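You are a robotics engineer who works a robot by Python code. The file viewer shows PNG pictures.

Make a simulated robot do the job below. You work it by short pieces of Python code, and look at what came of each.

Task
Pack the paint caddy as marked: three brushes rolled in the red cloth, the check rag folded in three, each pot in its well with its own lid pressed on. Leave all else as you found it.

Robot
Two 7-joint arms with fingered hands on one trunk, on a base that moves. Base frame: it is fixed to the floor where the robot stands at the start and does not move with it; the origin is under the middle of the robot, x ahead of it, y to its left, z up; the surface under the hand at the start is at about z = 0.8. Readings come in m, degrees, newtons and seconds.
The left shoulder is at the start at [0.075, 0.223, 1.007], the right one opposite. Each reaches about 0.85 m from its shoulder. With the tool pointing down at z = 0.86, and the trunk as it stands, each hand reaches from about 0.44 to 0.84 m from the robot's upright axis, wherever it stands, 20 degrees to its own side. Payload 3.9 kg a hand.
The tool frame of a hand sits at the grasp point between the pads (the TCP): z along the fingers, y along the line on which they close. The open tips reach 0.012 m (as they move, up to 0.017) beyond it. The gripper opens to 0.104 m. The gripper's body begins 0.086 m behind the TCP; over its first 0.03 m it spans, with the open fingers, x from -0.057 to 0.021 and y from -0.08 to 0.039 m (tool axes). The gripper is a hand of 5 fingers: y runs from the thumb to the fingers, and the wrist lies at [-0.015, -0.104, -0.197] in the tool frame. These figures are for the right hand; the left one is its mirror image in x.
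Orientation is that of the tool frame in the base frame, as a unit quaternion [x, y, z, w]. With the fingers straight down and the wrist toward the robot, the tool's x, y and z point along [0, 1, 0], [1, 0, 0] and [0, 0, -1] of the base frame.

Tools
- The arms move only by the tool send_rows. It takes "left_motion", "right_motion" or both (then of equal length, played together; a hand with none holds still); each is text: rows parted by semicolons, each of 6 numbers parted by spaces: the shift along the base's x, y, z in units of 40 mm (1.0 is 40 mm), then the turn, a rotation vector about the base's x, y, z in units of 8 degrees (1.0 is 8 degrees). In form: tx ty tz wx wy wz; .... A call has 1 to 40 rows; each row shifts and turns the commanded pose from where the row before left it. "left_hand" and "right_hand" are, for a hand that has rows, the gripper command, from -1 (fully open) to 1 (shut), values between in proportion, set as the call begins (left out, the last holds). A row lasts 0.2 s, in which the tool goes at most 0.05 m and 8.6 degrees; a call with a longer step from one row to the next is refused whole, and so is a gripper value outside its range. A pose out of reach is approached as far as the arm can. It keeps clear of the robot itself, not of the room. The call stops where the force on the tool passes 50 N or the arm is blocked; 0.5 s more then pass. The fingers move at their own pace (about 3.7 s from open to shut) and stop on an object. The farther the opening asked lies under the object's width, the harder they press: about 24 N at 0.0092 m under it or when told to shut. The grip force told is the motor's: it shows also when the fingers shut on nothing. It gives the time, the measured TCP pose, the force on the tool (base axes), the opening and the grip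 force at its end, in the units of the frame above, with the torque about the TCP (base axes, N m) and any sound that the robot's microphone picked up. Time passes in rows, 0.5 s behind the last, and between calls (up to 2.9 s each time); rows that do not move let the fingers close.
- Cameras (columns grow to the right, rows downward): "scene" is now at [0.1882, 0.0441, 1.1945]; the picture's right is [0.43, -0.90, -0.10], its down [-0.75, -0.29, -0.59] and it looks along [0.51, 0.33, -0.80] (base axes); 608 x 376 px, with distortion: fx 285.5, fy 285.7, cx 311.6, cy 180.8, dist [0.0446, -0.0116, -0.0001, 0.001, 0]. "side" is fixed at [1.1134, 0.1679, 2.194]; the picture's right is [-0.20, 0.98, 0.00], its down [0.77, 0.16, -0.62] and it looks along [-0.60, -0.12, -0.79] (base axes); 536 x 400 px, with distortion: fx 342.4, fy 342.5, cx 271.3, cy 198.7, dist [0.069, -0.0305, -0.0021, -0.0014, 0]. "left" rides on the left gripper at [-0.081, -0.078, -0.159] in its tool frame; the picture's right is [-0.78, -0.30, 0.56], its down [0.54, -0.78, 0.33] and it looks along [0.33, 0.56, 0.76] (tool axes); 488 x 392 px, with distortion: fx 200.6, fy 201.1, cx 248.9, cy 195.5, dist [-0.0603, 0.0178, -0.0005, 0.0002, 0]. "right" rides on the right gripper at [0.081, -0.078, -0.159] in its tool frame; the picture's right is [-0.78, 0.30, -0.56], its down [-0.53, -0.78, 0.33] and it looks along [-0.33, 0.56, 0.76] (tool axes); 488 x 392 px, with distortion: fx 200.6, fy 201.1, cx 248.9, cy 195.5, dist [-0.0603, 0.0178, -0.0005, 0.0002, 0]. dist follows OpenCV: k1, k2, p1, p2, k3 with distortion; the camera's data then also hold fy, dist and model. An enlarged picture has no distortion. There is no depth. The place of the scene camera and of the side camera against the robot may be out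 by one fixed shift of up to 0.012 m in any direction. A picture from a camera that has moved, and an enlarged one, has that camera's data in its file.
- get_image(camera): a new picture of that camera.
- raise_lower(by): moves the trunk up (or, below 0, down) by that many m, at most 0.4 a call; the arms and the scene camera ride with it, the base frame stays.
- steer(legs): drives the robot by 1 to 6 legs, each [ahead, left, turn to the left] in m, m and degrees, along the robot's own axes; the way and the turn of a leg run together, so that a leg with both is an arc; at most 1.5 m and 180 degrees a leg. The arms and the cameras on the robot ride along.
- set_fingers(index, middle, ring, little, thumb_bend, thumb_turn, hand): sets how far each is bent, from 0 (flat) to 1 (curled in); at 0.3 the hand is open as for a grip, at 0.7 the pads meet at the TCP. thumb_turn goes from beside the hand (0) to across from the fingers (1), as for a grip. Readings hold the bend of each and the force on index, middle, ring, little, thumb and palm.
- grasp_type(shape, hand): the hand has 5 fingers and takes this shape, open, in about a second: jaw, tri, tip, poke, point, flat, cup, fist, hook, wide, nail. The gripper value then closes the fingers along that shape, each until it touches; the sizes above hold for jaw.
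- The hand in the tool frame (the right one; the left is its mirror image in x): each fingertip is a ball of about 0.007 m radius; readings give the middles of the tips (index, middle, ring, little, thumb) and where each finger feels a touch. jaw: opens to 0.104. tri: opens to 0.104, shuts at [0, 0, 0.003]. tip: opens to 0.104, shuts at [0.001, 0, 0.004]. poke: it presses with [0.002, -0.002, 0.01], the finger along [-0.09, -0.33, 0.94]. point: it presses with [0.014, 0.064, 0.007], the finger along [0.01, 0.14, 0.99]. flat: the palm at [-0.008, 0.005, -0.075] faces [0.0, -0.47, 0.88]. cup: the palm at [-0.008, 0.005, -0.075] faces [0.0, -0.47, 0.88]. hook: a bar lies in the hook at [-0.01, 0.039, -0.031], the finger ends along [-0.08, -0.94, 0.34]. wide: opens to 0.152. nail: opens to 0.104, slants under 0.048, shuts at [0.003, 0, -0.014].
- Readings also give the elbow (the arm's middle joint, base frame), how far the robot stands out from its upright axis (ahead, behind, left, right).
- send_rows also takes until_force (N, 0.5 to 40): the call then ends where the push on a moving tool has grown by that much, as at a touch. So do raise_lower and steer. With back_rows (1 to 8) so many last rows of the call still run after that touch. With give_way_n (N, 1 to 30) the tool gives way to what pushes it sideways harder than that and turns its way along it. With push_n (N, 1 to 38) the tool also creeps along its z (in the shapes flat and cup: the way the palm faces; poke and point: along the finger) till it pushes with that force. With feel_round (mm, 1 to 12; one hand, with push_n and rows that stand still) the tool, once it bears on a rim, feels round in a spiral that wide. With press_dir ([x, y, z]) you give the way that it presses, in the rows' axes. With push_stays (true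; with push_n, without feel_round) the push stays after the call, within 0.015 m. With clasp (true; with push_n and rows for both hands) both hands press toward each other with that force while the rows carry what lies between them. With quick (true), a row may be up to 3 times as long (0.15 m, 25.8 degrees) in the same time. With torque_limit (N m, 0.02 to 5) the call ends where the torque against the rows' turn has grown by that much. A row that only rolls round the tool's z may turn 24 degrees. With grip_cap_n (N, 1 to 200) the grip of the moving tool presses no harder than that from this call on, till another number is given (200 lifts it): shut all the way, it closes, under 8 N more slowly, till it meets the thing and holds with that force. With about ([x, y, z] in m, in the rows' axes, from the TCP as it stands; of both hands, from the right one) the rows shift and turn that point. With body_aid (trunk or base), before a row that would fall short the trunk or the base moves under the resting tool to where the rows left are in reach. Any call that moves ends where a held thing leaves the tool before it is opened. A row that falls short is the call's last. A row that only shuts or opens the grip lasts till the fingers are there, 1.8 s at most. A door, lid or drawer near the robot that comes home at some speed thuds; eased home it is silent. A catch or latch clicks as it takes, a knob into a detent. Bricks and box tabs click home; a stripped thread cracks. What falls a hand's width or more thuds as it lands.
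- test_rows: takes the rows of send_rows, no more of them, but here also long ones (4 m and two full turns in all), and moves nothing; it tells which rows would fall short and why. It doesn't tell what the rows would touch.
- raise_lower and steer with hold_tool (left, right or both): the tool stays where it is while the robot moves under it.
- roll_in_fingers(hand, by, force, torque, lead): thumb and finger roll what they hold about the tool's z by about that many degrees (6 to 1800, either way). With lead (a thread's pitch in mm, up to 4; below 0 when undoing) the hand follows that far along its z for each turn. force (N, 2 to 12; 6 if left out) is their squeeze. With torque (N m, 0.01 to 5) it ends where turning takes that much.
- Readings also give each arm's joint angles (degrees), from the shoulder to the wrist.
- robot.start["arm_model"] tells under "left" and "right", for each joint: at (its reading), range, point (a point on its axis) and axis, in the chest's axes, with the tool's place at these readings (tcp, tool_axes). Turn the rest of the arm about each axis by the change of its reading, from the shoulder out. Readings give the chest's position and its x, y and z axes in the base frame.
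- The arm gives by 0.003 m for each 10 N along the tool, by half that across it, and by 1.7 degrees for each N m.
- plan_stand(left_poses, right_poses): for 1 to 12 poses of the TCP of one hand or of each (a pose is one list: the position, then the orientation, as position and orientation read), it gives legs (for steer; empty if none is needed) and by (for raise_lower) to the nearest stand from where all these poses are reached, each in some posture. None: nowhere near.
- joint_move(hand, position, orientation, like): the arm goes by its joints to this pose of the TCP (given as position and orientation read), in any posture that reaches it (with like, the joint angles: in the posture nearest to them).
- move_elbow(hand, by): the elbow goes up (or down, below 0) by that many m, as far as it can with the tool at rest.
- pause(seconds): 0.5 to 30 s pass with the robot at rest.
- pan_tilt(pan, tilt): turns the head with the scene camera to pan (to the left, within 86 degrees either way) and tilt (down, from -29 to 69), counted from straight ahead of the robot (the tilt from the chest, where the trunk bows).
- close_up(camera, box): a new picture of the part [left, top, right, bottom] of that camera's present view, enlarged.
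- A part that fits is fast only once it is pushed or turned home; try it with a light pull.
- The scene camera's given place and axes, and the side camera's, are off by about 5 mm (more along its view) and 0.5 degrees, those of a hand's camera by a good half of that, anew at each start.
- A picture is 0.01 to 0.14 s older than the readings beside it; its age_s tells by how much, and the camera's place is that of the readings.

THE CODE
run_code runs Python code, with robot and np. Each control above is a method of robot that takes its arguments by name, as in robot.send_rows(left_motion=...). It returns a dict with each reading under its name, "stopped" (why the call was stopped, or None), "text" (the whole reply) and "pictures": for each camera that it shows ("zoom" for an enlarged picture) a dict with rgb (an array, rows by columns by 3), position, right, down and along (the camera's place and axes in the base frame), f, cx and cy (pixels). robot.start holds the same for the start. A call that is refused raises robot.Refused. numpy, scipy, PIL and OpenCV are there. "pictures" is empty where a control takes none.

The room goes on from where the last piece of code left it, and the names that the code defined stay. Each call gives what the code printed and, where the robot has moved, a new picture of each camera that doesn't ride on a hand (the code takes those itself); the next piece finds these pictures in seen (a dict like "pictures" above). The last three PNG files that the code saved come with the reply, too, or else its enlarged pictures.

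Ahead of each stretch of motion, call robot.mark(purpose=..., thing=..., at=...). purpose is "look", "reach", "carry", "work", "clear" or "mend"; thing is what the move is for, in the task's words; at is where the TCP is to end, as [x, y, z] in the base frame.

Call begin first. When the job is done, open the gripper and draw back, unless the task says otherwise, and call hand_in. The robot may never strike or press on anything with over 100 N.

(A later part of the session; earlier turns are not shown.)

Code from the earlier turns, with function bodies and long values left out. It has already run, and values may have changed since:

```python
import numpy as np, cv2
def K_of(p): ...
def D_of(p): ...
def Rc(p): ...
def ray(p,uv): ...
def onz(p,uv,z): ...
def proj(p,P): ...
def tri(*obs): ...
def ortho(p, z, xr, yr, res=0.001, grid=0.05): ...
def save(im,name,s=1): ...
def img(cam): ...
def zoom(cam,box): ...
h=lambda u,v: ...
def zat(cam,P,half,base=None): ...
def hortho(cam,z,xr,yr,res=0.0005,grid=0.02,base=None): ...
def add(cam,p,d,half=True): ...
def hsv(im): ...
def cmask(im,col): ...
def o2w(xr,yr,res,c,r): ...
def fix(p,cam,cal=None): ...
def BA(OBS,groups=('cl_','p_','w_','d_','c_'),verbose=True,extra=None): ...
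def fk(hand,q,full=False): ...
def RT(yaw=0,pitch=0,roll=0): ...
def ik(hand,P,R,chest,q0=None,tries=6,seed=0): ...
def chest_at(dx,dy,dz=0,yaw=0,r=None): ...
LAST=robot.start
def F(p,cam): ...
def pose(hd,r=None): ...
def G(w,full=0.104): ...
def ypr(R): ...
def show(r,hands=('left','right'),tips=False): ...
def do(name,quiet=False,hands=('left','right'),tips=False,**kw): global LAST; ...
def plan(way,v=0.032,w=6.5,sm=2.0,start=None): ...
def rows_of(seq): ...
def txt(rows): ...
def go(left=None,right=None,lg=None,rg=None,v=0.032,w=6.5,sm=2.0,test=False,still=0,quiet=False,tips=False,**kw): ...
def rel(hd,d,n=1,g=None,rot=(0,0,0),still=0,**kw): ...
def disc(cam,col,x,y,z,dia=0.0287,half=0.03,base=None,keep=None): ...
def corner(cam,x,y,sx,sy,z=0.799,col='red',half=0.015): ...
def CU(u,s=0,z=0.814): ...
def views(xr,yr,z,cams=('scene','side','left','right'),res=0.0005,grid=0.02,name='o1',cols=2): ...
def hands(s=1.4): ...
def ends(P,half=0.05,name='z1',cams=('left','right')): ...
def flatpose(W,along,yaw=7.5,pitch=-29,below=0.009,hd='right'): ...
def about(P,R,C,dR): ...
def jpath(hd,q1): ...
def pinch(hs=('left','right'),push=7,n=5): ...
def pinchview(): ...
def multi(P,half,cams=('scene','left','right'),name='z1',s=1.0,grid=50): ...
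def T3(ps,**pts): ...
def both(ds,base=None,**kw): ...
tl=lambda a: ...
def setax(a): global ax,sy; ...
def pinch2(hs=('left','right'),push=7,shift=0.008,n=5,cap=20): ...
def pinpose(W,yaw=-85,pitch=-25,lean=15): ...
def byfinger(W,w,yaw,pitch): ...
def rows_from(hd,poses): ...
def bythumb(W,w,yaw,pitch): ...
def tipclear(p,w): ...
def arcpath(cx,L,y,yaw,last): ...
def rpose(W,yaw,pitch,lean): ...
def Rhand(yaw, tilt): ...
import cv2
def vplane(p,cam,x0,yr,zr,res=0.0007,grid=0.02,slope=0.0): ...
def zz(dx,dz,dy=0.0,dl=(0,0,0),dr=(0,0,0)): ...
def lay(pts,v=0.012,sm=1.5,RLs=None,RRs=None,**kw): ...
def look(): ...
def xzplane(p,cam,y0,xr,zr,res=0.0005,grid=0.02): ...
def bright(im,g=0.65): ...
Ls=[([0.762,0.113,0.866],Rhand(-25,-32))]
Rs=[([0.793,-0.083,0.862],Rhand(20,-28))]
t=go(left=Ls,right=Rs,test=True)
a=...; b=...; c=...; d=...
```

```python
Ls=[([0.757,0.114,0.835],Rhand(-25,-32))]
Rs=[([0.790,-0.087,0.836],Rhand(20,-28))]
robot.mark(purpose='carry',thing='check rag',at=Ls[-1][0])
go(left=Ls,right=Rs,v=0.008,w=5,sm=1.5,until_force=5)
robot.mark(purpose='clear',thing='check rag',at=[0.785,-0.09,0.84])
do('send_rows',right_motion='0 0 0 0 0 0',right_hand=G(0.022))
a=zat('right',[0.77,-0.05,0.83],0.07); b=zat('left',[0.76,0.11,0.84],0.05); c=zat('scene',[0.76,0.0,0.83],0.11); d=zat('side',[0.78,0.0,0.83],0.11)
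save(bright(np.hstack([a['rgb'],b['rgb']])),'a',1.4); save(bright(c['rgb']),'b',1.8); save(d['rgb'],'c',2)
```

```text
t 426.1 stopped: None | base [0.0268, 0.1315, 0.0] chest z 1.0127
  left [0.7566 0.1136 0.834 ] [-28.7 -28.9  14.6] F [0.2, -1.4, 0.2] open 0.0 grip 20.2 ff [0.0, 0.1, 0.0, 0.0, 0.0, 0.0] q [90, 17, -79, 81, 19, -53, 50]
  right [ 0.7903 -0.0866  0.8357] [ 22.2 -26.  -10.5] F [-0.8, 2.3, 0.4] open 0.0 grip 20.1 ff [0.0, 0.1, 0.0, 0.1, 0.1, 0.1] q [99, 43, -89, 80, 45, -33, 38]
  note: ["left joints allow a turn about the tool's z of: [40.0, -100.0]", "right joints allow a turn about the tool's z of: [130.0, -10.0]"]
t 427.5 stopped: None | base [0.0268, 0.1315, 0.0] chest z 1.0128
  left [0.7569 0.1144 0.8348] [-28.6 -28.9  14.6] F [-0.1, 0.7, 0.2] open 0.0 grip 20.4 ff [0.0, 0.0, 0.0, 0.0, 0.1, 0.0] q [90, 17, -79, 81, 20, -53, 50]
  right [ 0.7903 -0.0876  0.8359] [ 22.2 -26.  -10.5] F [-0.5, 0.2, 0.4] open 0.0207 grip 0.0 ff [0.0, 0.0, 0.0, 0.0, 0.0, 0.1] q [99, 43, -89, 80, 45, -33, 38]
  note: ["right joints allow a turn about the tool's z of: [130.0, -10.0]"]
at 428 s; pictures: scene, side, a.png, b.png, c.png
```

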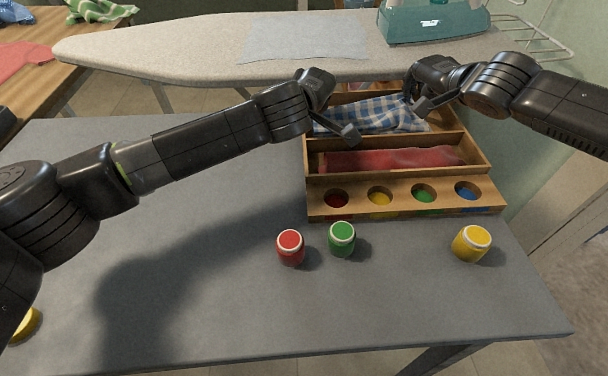

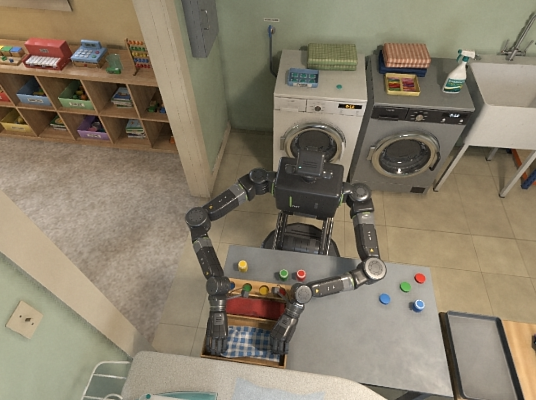

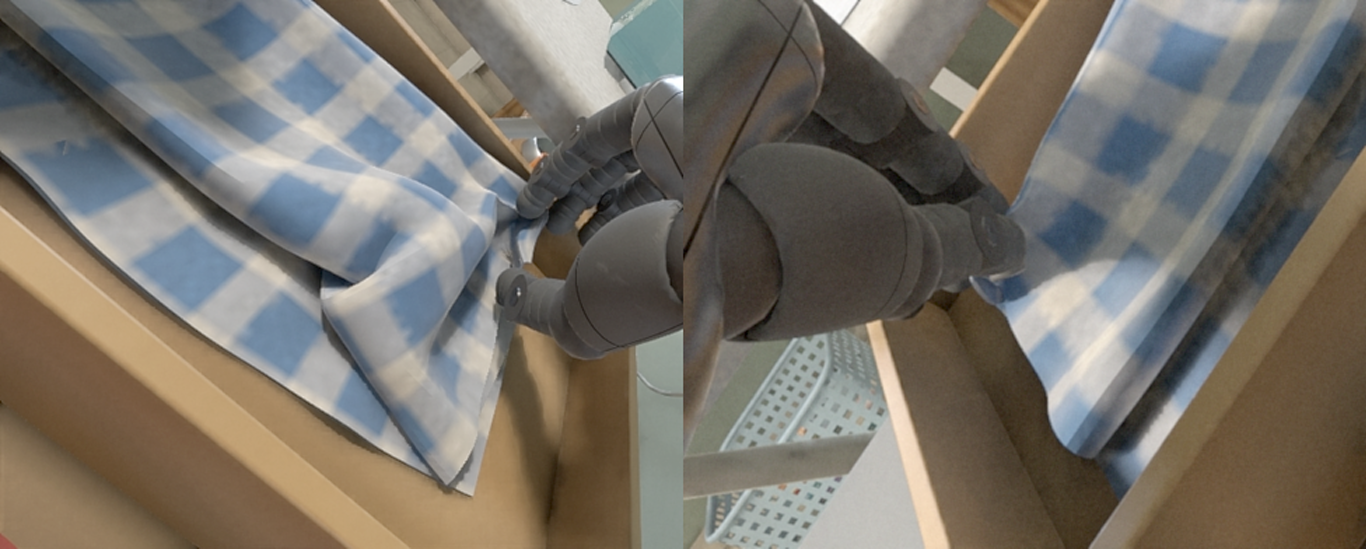

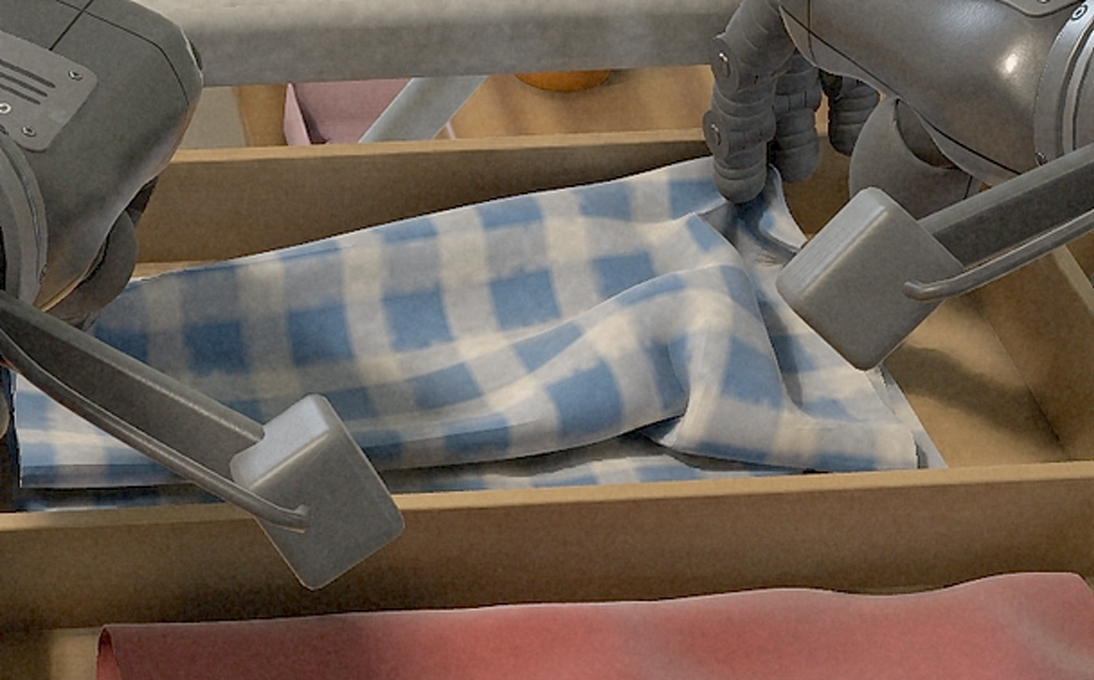

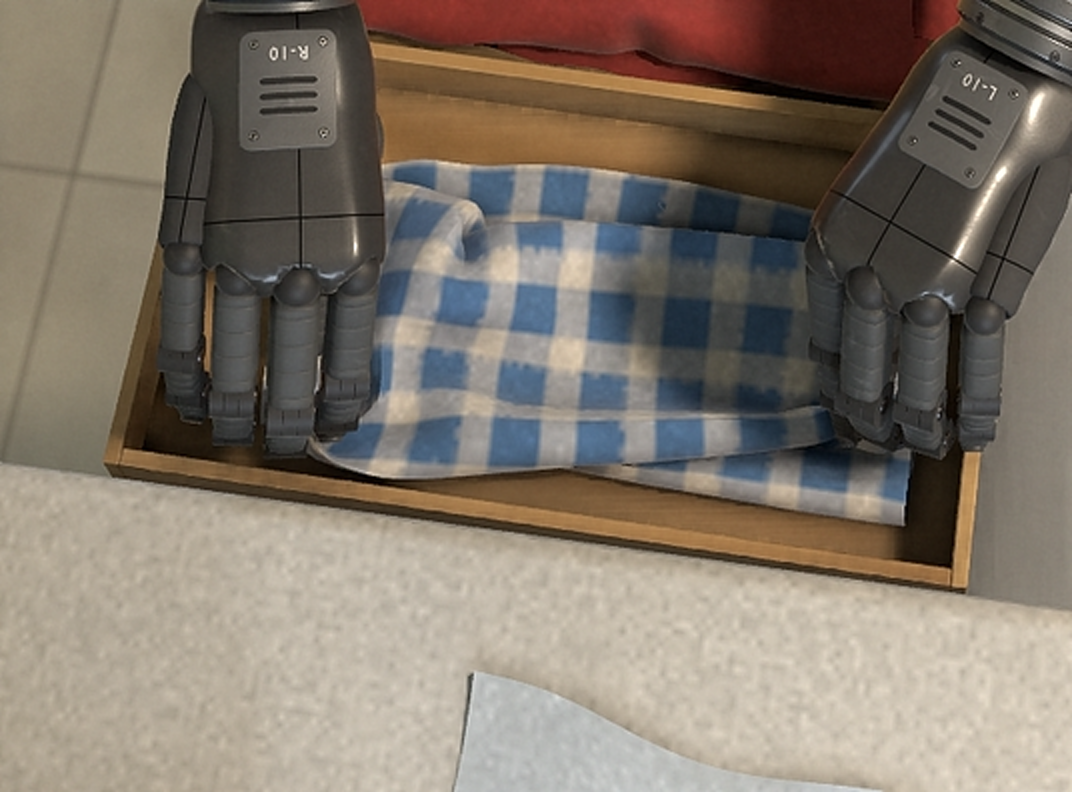

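```python
robot.mark(purpose='clear',thing='check rag',at=[0.72,0.14,0.90])
do('send_rows',left_motion='0 0 0 0 0 0',left_hand=G(0.026))
b=zat('left',[0.76,0.11,0.84],0.05)
go(left=[([0.755,0.115,0.862],None),([0.73,0.15,0.90],Rhand(-30,-20))],right=[([0.785,-0.088,0.864],None),([0.745,-0.11,0.90],Rhand(20,-20))],v=0.02,sm=1.5)
a=zat('right',[0.76,-0.05,0.82],0.07); b2=zat('left',[0.76,0.08,0.82],0.07)
save(bright(np.hstack([a['rgb'],b2['rgb']])),'a',1.4); save(bright(zat('scene',[0.76,0.0,0.83],0.12)['rgb']),'b',1.8)
views((0.65,0.85),(-0.17,0.17),0.82,res=0.0005)
```

```text
t 428.7 stopped: None | base [0.0268, 0.1315, 0.0] chest z 1.0128
  left [0.7568 0.1142 0.8347] [-28.7 -28.9  14.6] F [-0.4, 0.9, 0.0] open 0.0266 grip 0.1 ff [0.0, 0.0, 0.1, 0.1, 0.0, 0.0] q [90, 17, -79, 81, 19, -53, 50]
  right [ 0.7903 -0.0875  0.8359] [ 22.2 -26.  -10.5] F [-0.5, 0.3, 0.3] open 0.0204 grip 0.1 ff [0.1, 0.0, 0.0, 0.0, 0.1, 0.1] q [99, 43, -89, 80, 45, -33, 38]
  note: ["left joints allow a turn about the tool's z of: [40.0, -100.0]"]
t 430.4 stopped: None | base [0.0268, 0.1315, 0.0] chest z 1.0125
  left [0.7301 0.1501 0.9   ] [-31.5 -17.1  10.3] F [-0.4, 0.4, 0.2] open 0.0269 grip 0.1 ff [0.0, 0.0, 0.0, 0.0, 0.1, 0.1] q [100, 22, -74, 83, 49, -60, 32]
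  right [ 0.7451 -0.11    0.8998] [ 21.4 -18.8  -7.1] F [-0.4, 0.2, 0.2] open 0.0204 grip 0.1 ff [0.0, 0.0, 0.1, 0.0, 0.0, 0.0] q [110, 49, -90, 86, 66, -44, 25]
  note: ["left joints allow a turn about the tool's z of: [80.0, -120.0]", "right joints allow a turn about the tool's z of: [140.0, -80.0]"]
at 430 s; pictures: scene, side, a.png, b.png, o1.png
```

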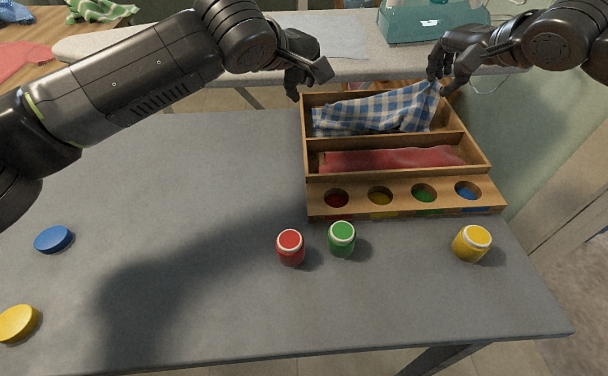

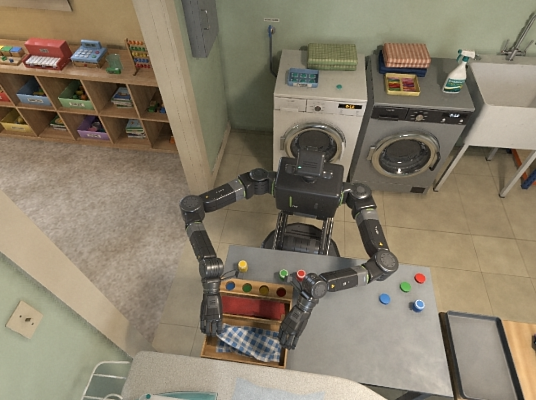

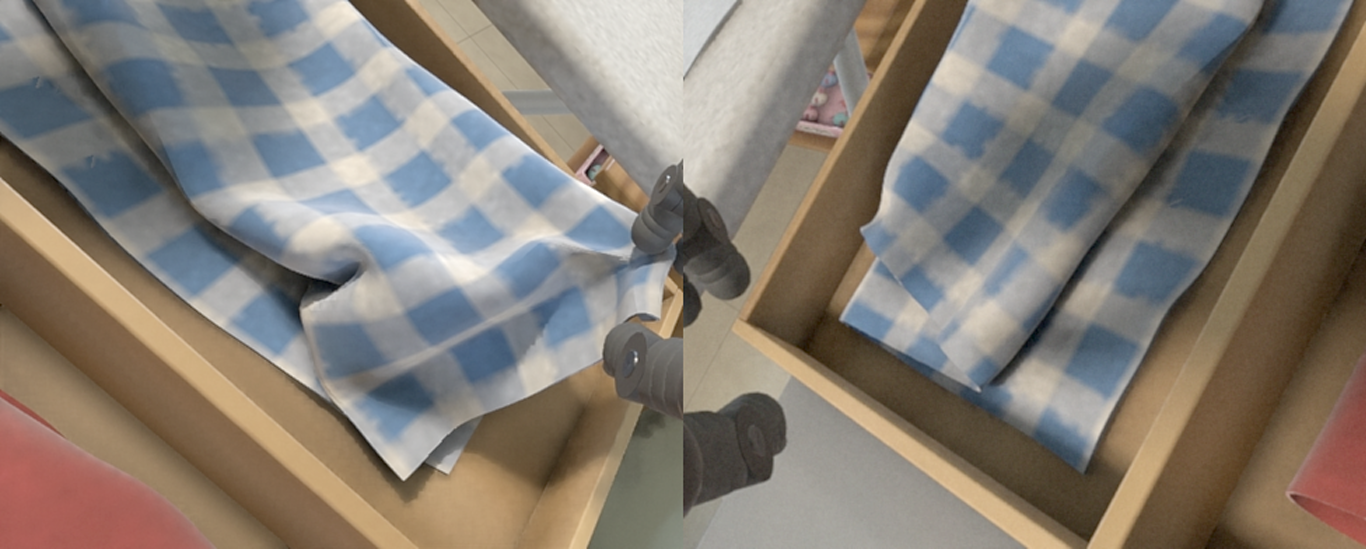

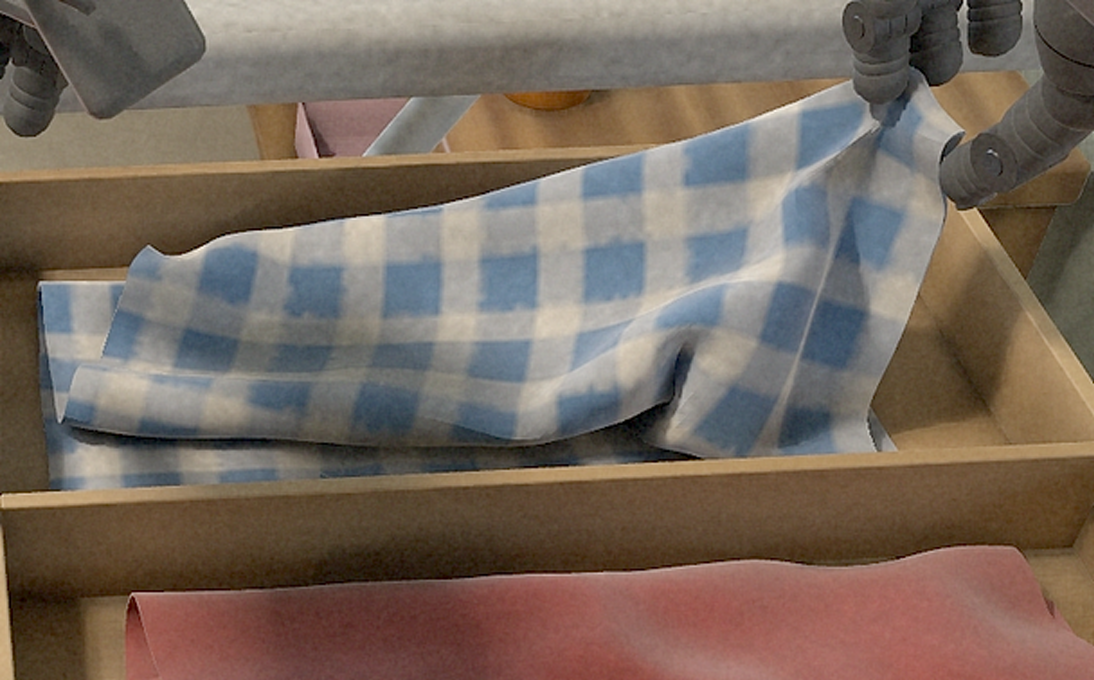

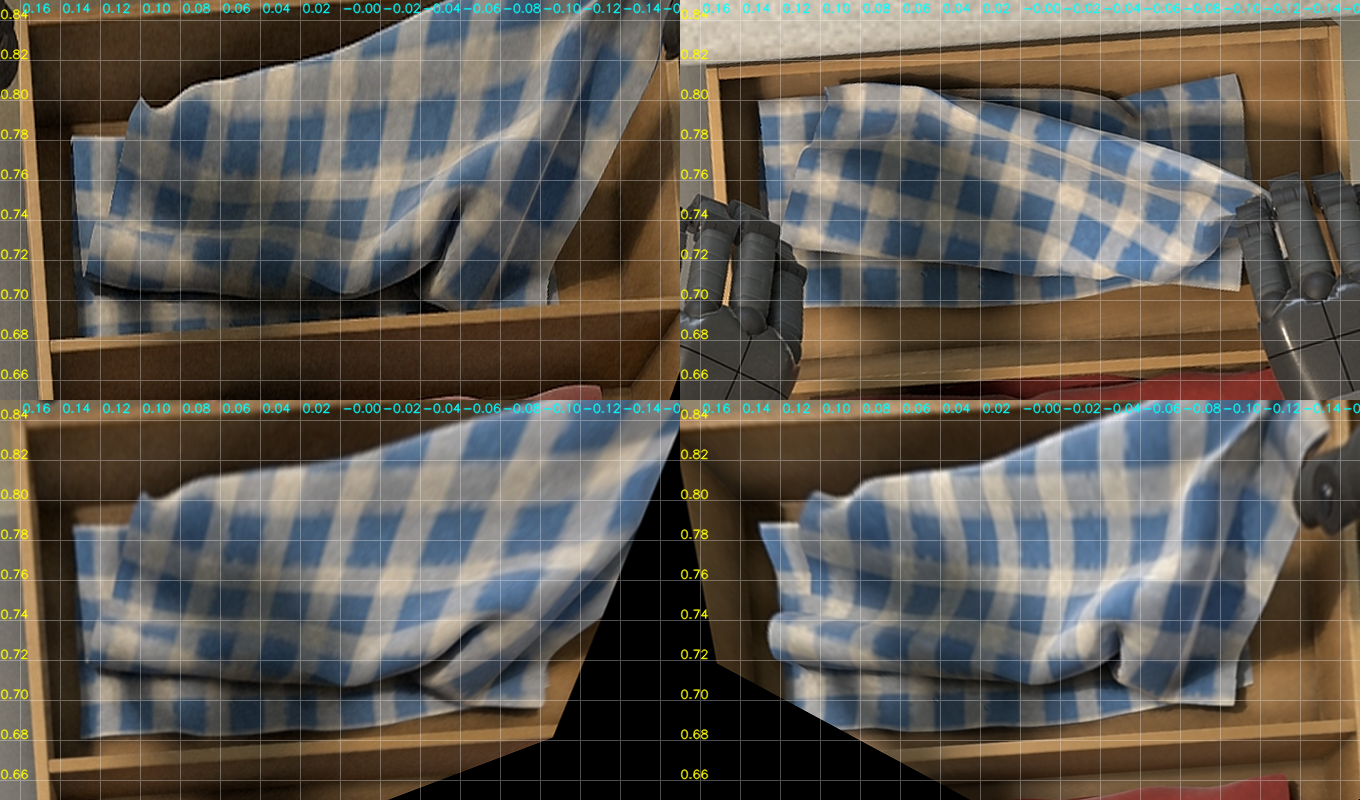

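```python
a=zat('right',[0.755,-0.11,0.895],0.022); b=zat('scene',[0.755,-0.11,0.895],0.03); c=zat('side',[0.755,-0.11,0.895],0.045); d=zat('left',[0.755,-0.11,0.895],0.04)
save(bright(np.hstack([a['rgb'],d['rgb']])),'a',1.4); save(bright(b['rgb']),'b',1.6); save(bright(c['rgb']),'c',1.6)
print(LAST['right_bend'],LAST['right_fingertips'],LAST['right_finger forces'])
```

```text
[0.61, 0.62, 0.62, 0.61, 0.62, 1.0] [[0.0065, 0.0184, 0.0039], [-0.011, 0.0183, 0.0037], [-0.0279, 0.0186, 0.0005], [-0.0431, 0.0206, -0.0124], [-0.0003, -0.02, 0.0027]] [0.0, 0.0, 0.1, 0.0, 0.0, 0.0]
at 430 s; pictures: a.png, b.png, c.png
```

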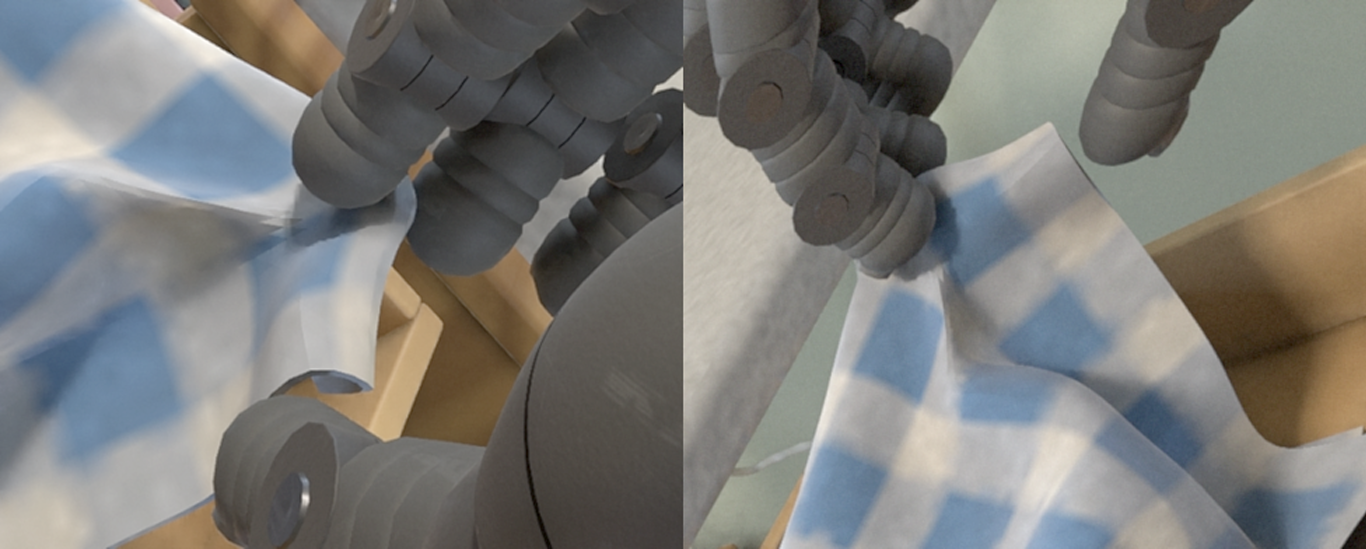

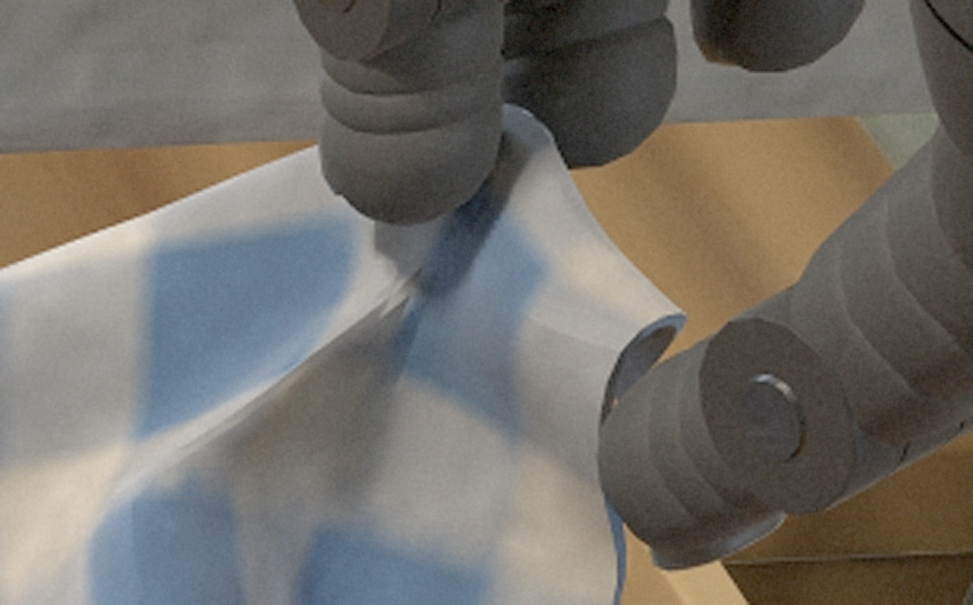

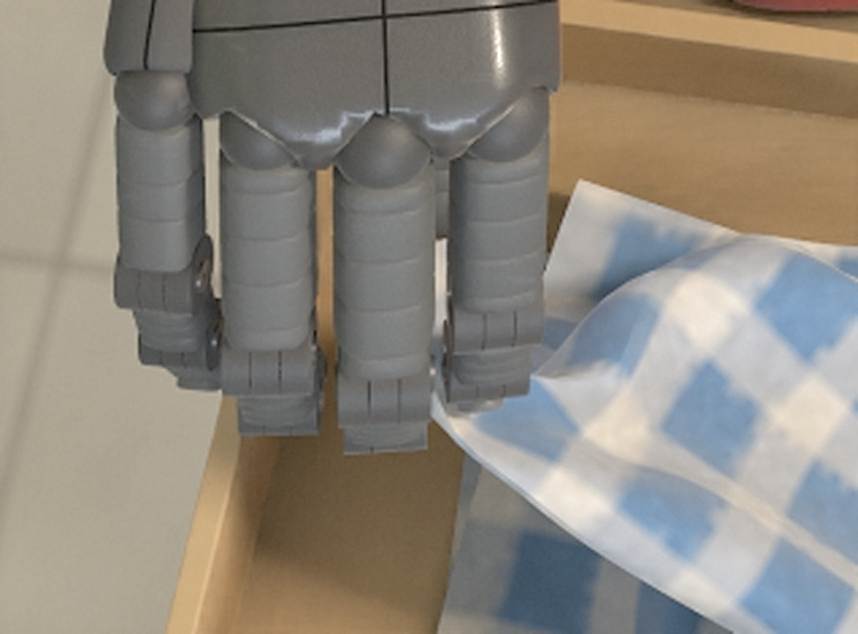

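```python
robot.mark(purpose='mend',thing='check rag: put the caught corner back',at=[0.786,-0.085,0.836])
go(right=[([0.762,-0.090,0.878],Rhand(20,-24)),([0.780,-0.083,0.856],Rhand(20,-28)),([0.786,-0.084,0.836],Rhand(20,-28))],v=0.012,sm=1.5)
a=zat('right',[0.76,-0.05,0.82],0.07); b2=zat('left',[0.76,0.08,0.82],0.07)
save(bright(np.hstack([a['rgb'],b2['rgb']])),'a',1.4); save(bright(zat('scene',[0.76,0.0,0.83],0.12)['rgb']),'b',1.8)
views((0.65,0.85),(-0.17,0.17),0.82,res=0.0005)
```

```text
t 432.5 stopped: None | base [0.0268, 0.1315, 0.0] chest z 1.0125
  right [ 0.7862 -0.084   0.8362] [ 22.2 -26.1 -10.1] F [-0.5, 0.1, 0.7] open 0.0203 grip 0.1 ff [0.1, 0.0, 0.0, 0.0, 0.0, 0.0] q [100, 43, -90, 81, 44, -33, 40]
  note: ["right joints allow a turn about the tool's z of: [140.0, -10.0]"]
at 433 s; pictures: scene, side, a.png, b.png, o1.png
```

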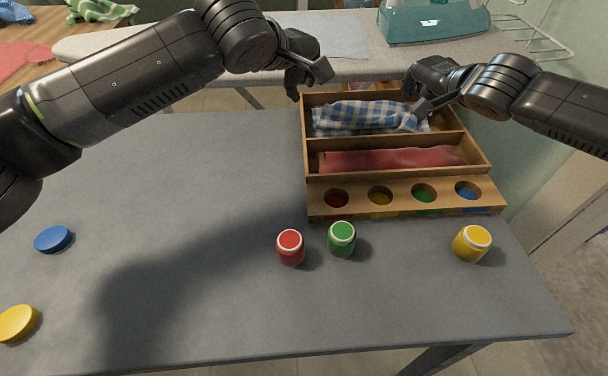

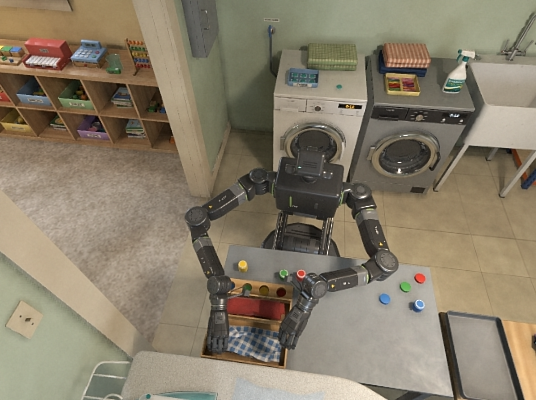

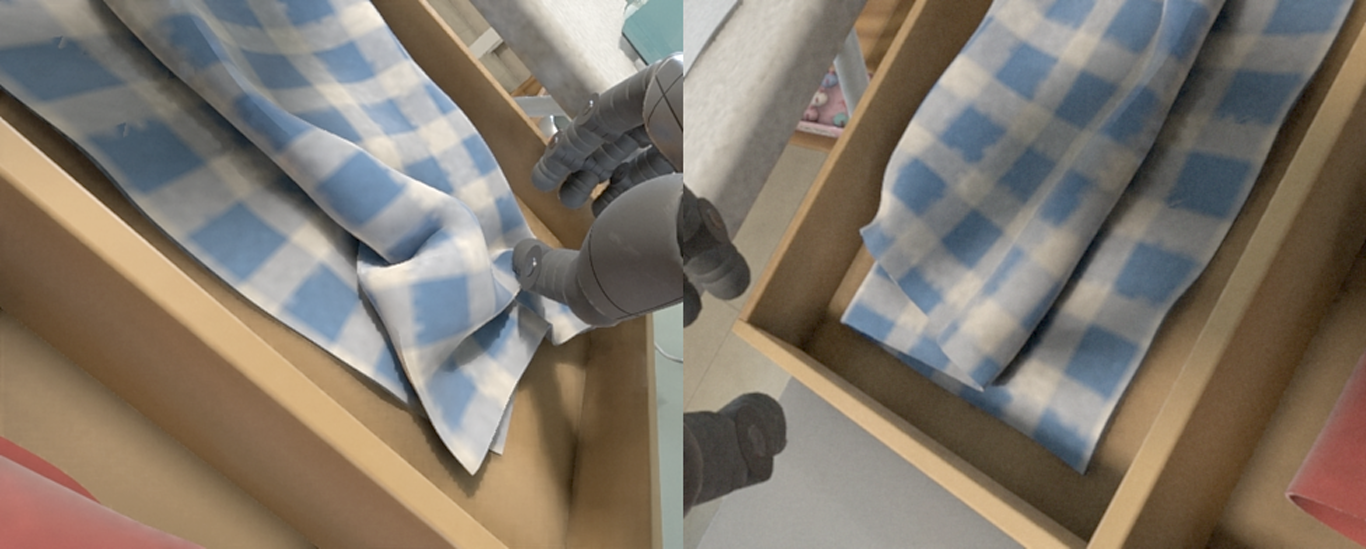

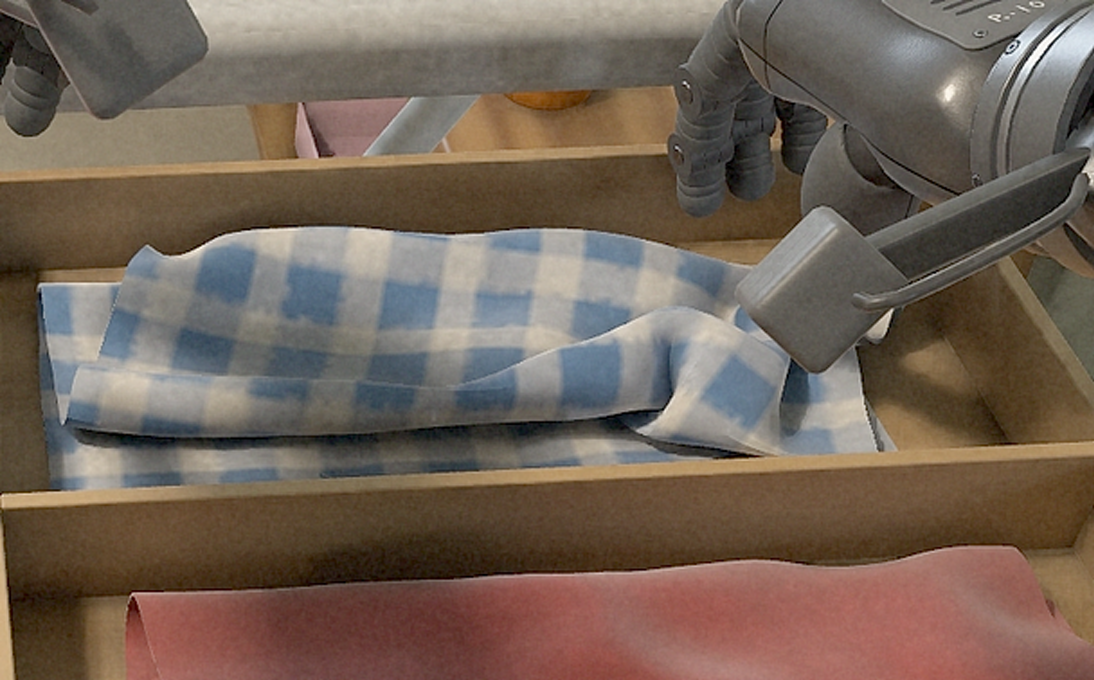

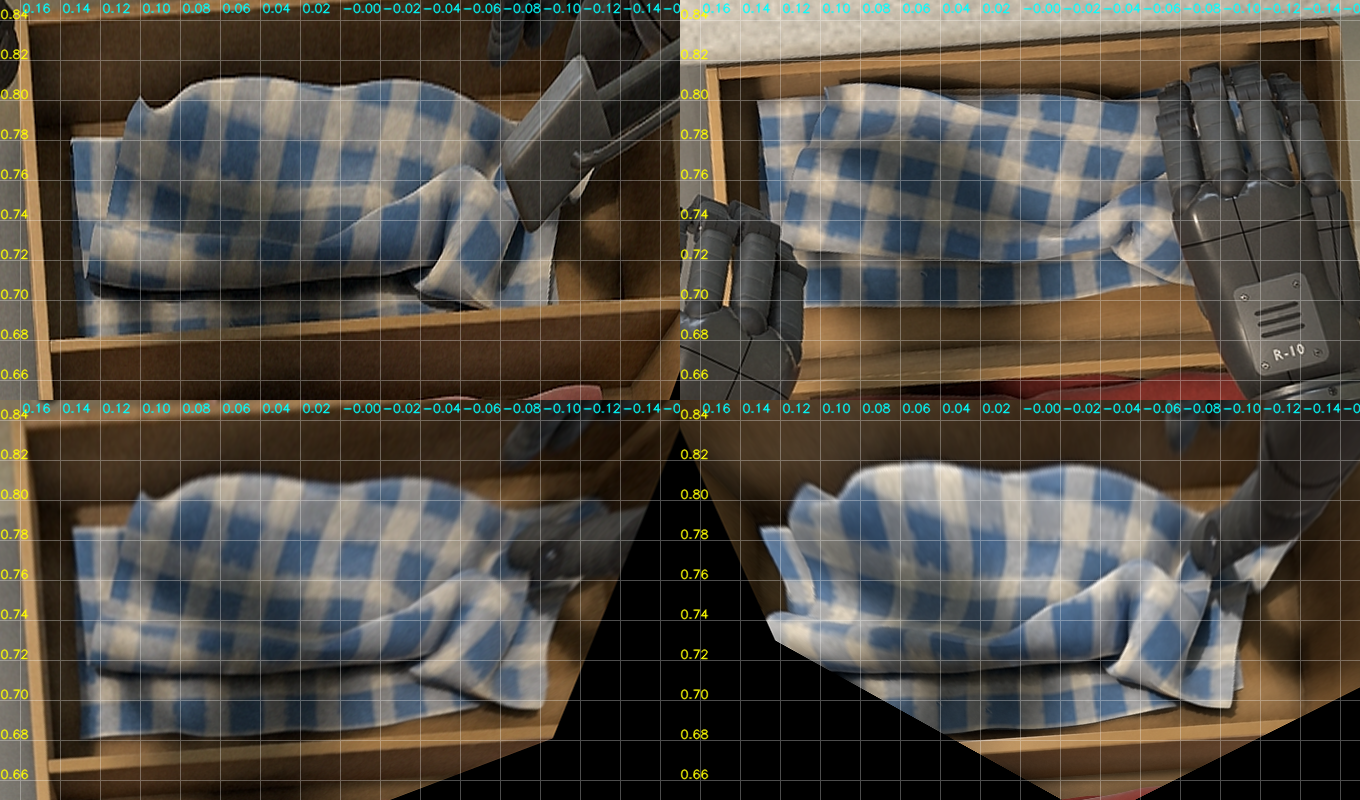

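```python
robot.mark(purpose='clear',thing='check rag',at=[0.75,-0.12,0.90])
go(right=[([0.784,-0.088,0.868],None),([0.75,-0.125,0.905],Rhand(20,-20))],v=0.02,sm=1.5)
a=zat('right',[0.75,-0.05,0.82],0.07); b2=zat('left',[0.75,-0.03,0.82],0.08)
save(bright(np.hstack([a['rgb'],b2['rgb']])),'a',1.4); save(bright(zat('scene',[0.76,0.0,0.83],0.12)['rgb']),'b',1.8)
views((0.65,0.85),(-0.17,0.17),0.82,res=0.0005)
```

```text
t 434.5 stopped: None | base [0.0268, 0.1315, 0.0] chest z 1.0132
  right [ 0.7497 -0.1247  0.9042] [ 21.2 -18.9  -7.1] F [-0.3, 0.0, 0.4] open 0.0202 grip 0.3 ff [0.1, 0.0, 0.0, 0.0, 0.0, 0.0] q [111, 49, -92, 84, 70, -43, 22]
  note: ["right joints allow a turn about the tool's z of: [140.0, -80.0]"]
at 434 s; pictures: scene, side, a.png, b.png, o1.png
```

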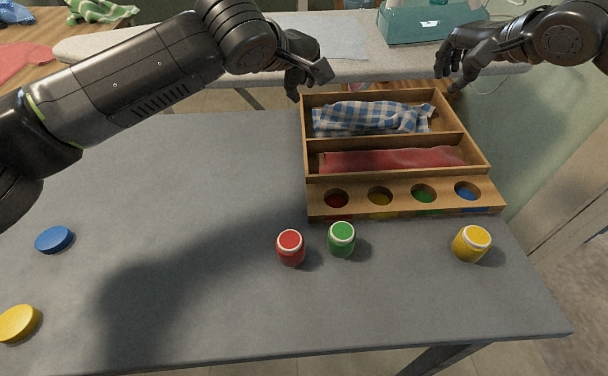

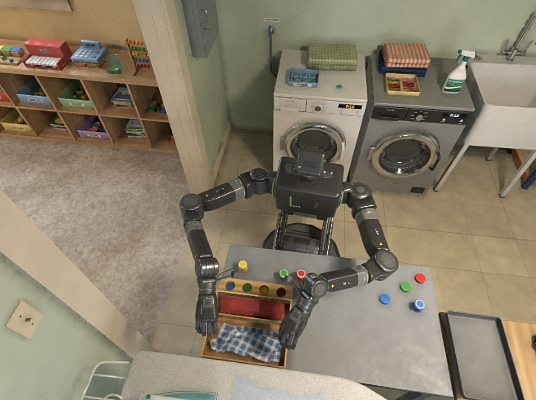

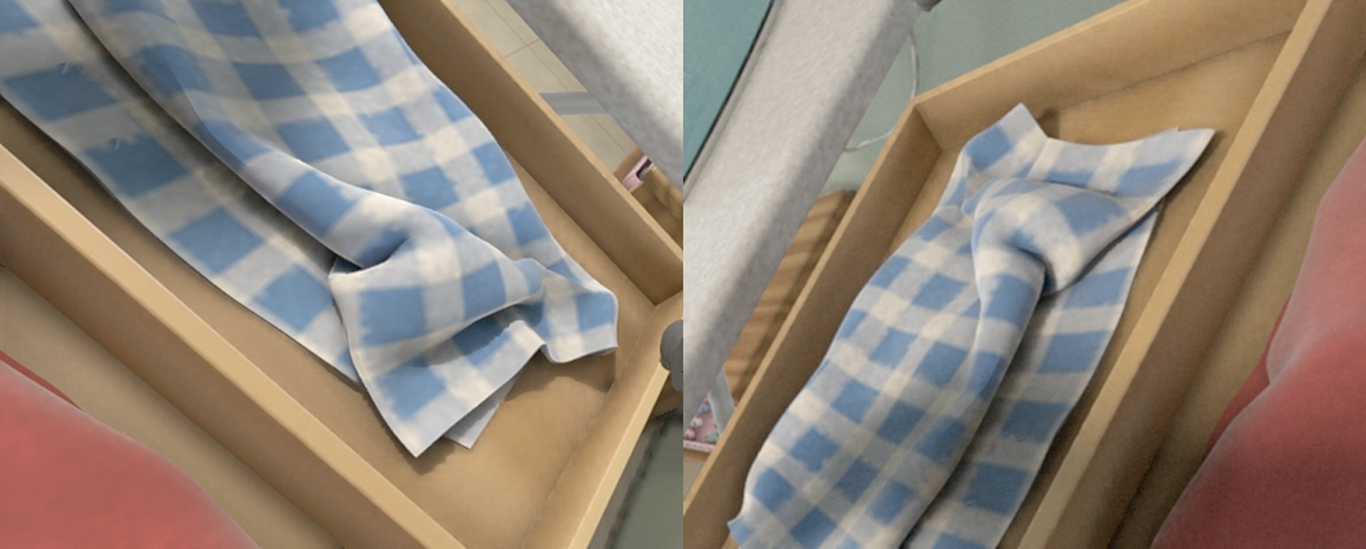

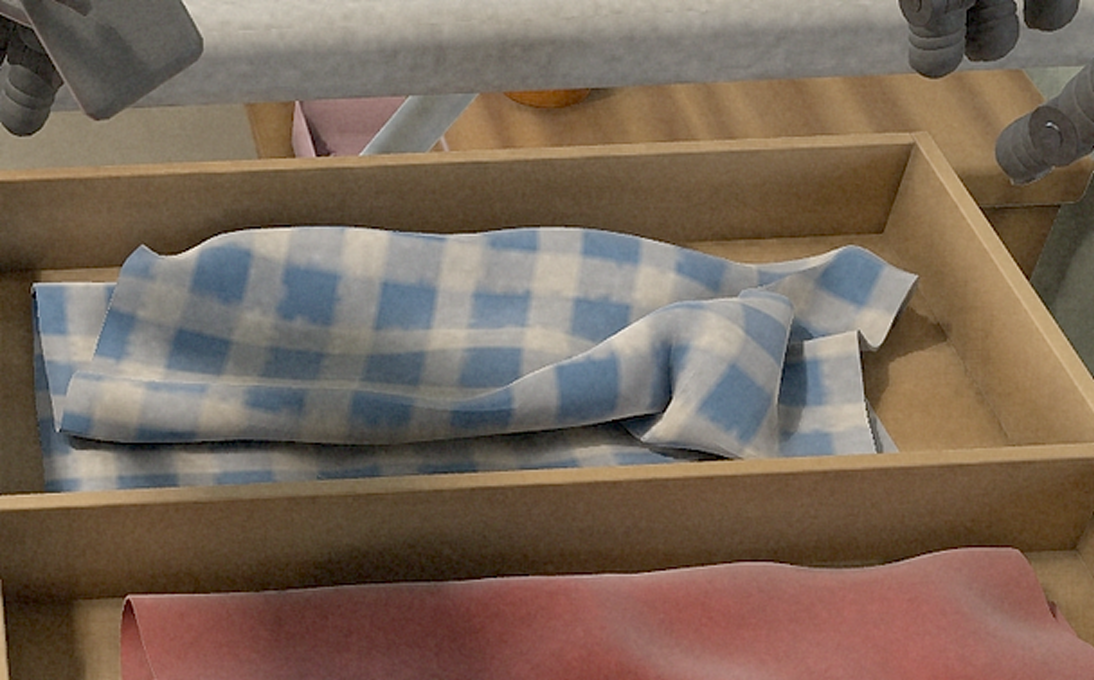

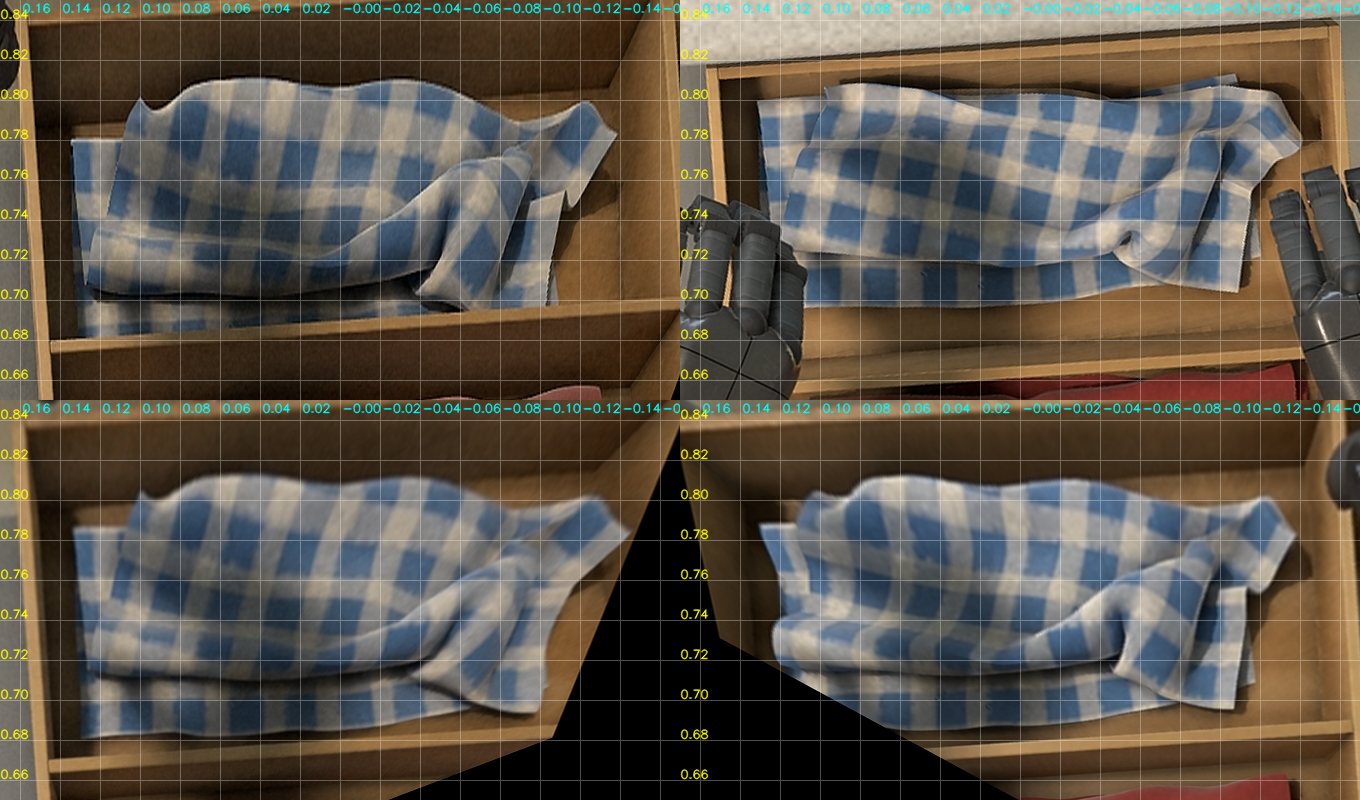

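```python
from scipy.ndimage import gaussian_filter as gf
def grab(xr,yr,z,cams=('scene','side','left','right')):
    return {c:F(zat(c,[[x,y,z] for x in xr for y in yr],.003),c) for c in cams}
def sample(p,X,Y,Zv):
    uv=proj(p,np.c_[X.ravel(),Y.ravel(),np.broadcast_to(Zv,X.shape).ravel()]).astype(np.float32)
    im=cv2.remap(p['rgb'],uv[:,0].reshape(X.shape),uv[:,1].reshape(X.shape),cv2.INTER_LINEAR).astype(float)+4
    return np.log(im[...,0]/im[...,2])
def hmap(ps,xr,yr,zs,off,res=0.001,sg=5):
    X,Y=np.meshgrid(np.arange(xr[1],xr[0],-res),np.arange(yr[1],yr[0],-res),indexing='ij'); S=[]
    for z in zs:
        A=[]
        for c,p in ps.items():
            a=gf(sample(p,X+off[c][0],Y+off[c][1],z),0.8); a=a-gf(a,8); a=a/np.sqrt(gf(a*a,8)+1e-4); A.append(a)
        A=np.array(A); S.append(gf(A.var(0),sg))
    S=np.array(S); return X,Y,np.array(zs)[S.argmin(0)],S.min(0)
xr=(0.67,0.83); yr=(-0.15,0.15)
ps=grab(xr,yr,0.82)
# offsets from the hem strip, which lies on the floor
Xh,Yh=np.meshgrid(np.arange(0.683,0.707,0.001),np.arange(0.0,0.10,0.001),indexing='ij')
ref=sample(ps['left'],Xh,Yh,0.808); off={'left':(0,0)}
for c in ('side','right'):
    sc=[(np.corrcoef(ref.ravel(),sample(ps[c],Xh+dx,Yh+dy,0.808).ravel())[0,1],dx,dy) for dx in np.arange(-0.012,0.0121,0.001) for dy in np.arange(-0.012,0.0121,0.001)]
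    b=max(sc); off[c]=b[1:]; print(c,np.round(b,3))
off['scene']=(-0.003,0.0)
X,Y,H,Cq=hmap(ps,xr,yr,np.arange(0.804,0.856,0.001),off)
def showH(H,ps,name='a',cam='side'):
    col=cv2.applyColorMap(np.clip((H-0.804)/0.05*255,0,255).astype(np.uint8),cv2.COLORMAP_JET)[...,::-1]
    uv=proj(ps[cam],np.c_[X.ravel()+off[cam][0],Y.ravel()+off[cam][1],H.ravel()]).astype(np.float32)
    tex=cv2.remap(ps[cam]['rgb'],uv[:,0].reshape(X.shape),uv[:,1].reshape(X.shape),cv2.INTER_LINEAR)
    im=cv2.resize(np.vstack([col,tex]),None,fx=3.5,fy=3.5,interpolation=cv2.INTER_LINEAR).copy()
    for i in range(10,X.shape[0],20):
        for j in range(10,X.shape[1],20):
            cv2.putText(im,'%d'%round((H[i,j]-0.8)*1000),(int(j*3.5)-8,int(i*3.5)+4),0,0.45,(0,0,0),1,cv2.LINE_AA)
        for k in (0,1): cv2.putText(im,'%.2f'%X[i,0],(0,int((i+k*X.shape[0])*3.5)+14),0,0.4,(255,255,255),1)
    for j in range(10,X.shape[1],20): cv2.putText(im,'%.2f'%Y[0,j],(int(j*3.5)-14,int(X.shape[0]*3.5)+12),0,0.4,(255,255,0),1)
    save(im,name)
showH(H,ps)
```

```text
side [ 0.966  0.003 -0.003]
right [ 0.872  0.001 -0.002]
at 434 s; pictures: a.png
```

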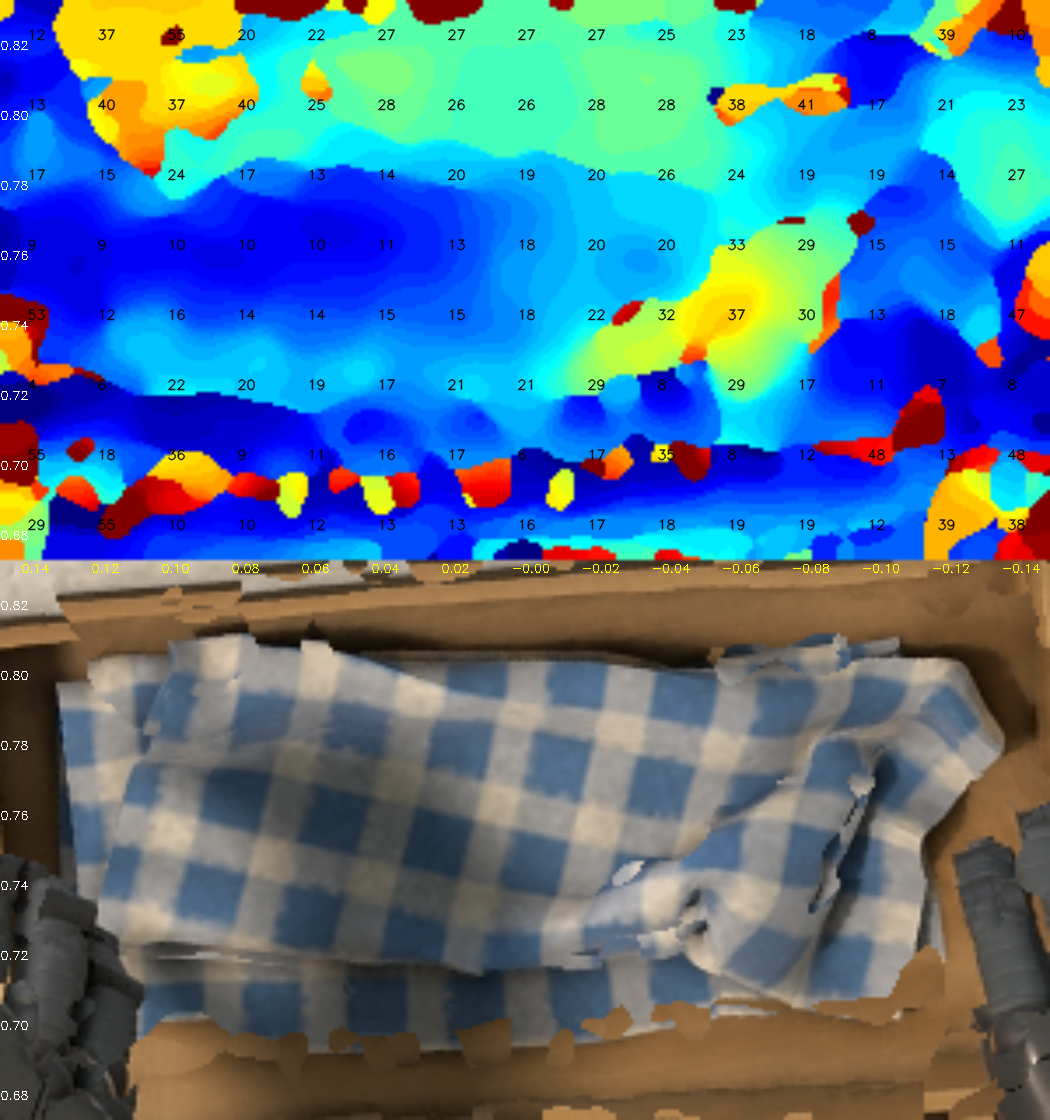

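```python
ps3=multi([0.78,-0.122,0.822],0.03,cams=('scene','side','right'))
robot.mark(purpose='mend',thing='check rag: take its right top corner',at=[0.778,-0.126,0.822])
r=do('grasp_type',shape='tip',hand='right')
print(r['right_bend'],r['right_fingertips'],r['right_opening'])
```

```text
t 435.4 stopped: None | base [0.0268, 0.1315, 0.0] chest z 1.0132
  left [0.7299 0.1498 0.9003] [-31.3 -17.1  10.3] F [-0.5, 0.2, 0.2] open 0.0269 grip 0.1 ff [0.1, 0.1, 0.0, 0.0, 0.0, 0.0] q [100, 22, -74, 83, 49, -60, 32]
  right [ 0.7498 -0.1247  0.9046] [ 21.2 -18.9  -7.1] F [-0.3, 0.2, 0.4] open 0.0987 grip 0.2 ff [0.0, 0.0, 0.0, 0.0, 0.0, 0.0] q [111, 49, -92, 84, 70, -43, 22]
[0.31, 0.91, 0.92, 0.94, 0.34, 0.98] [[-0.0001, 0.0584, 0.0018], [-0.0087, -0.0031, -0.0444], [-0.025, -0.007, -0.0501], [-0.0361, -0.0088, -0.0579], [0.0006, -0.0594, 0.001]] 0.0987
at 435 s; pictures: scene, side, z1.png, z2.png, z3.png
```

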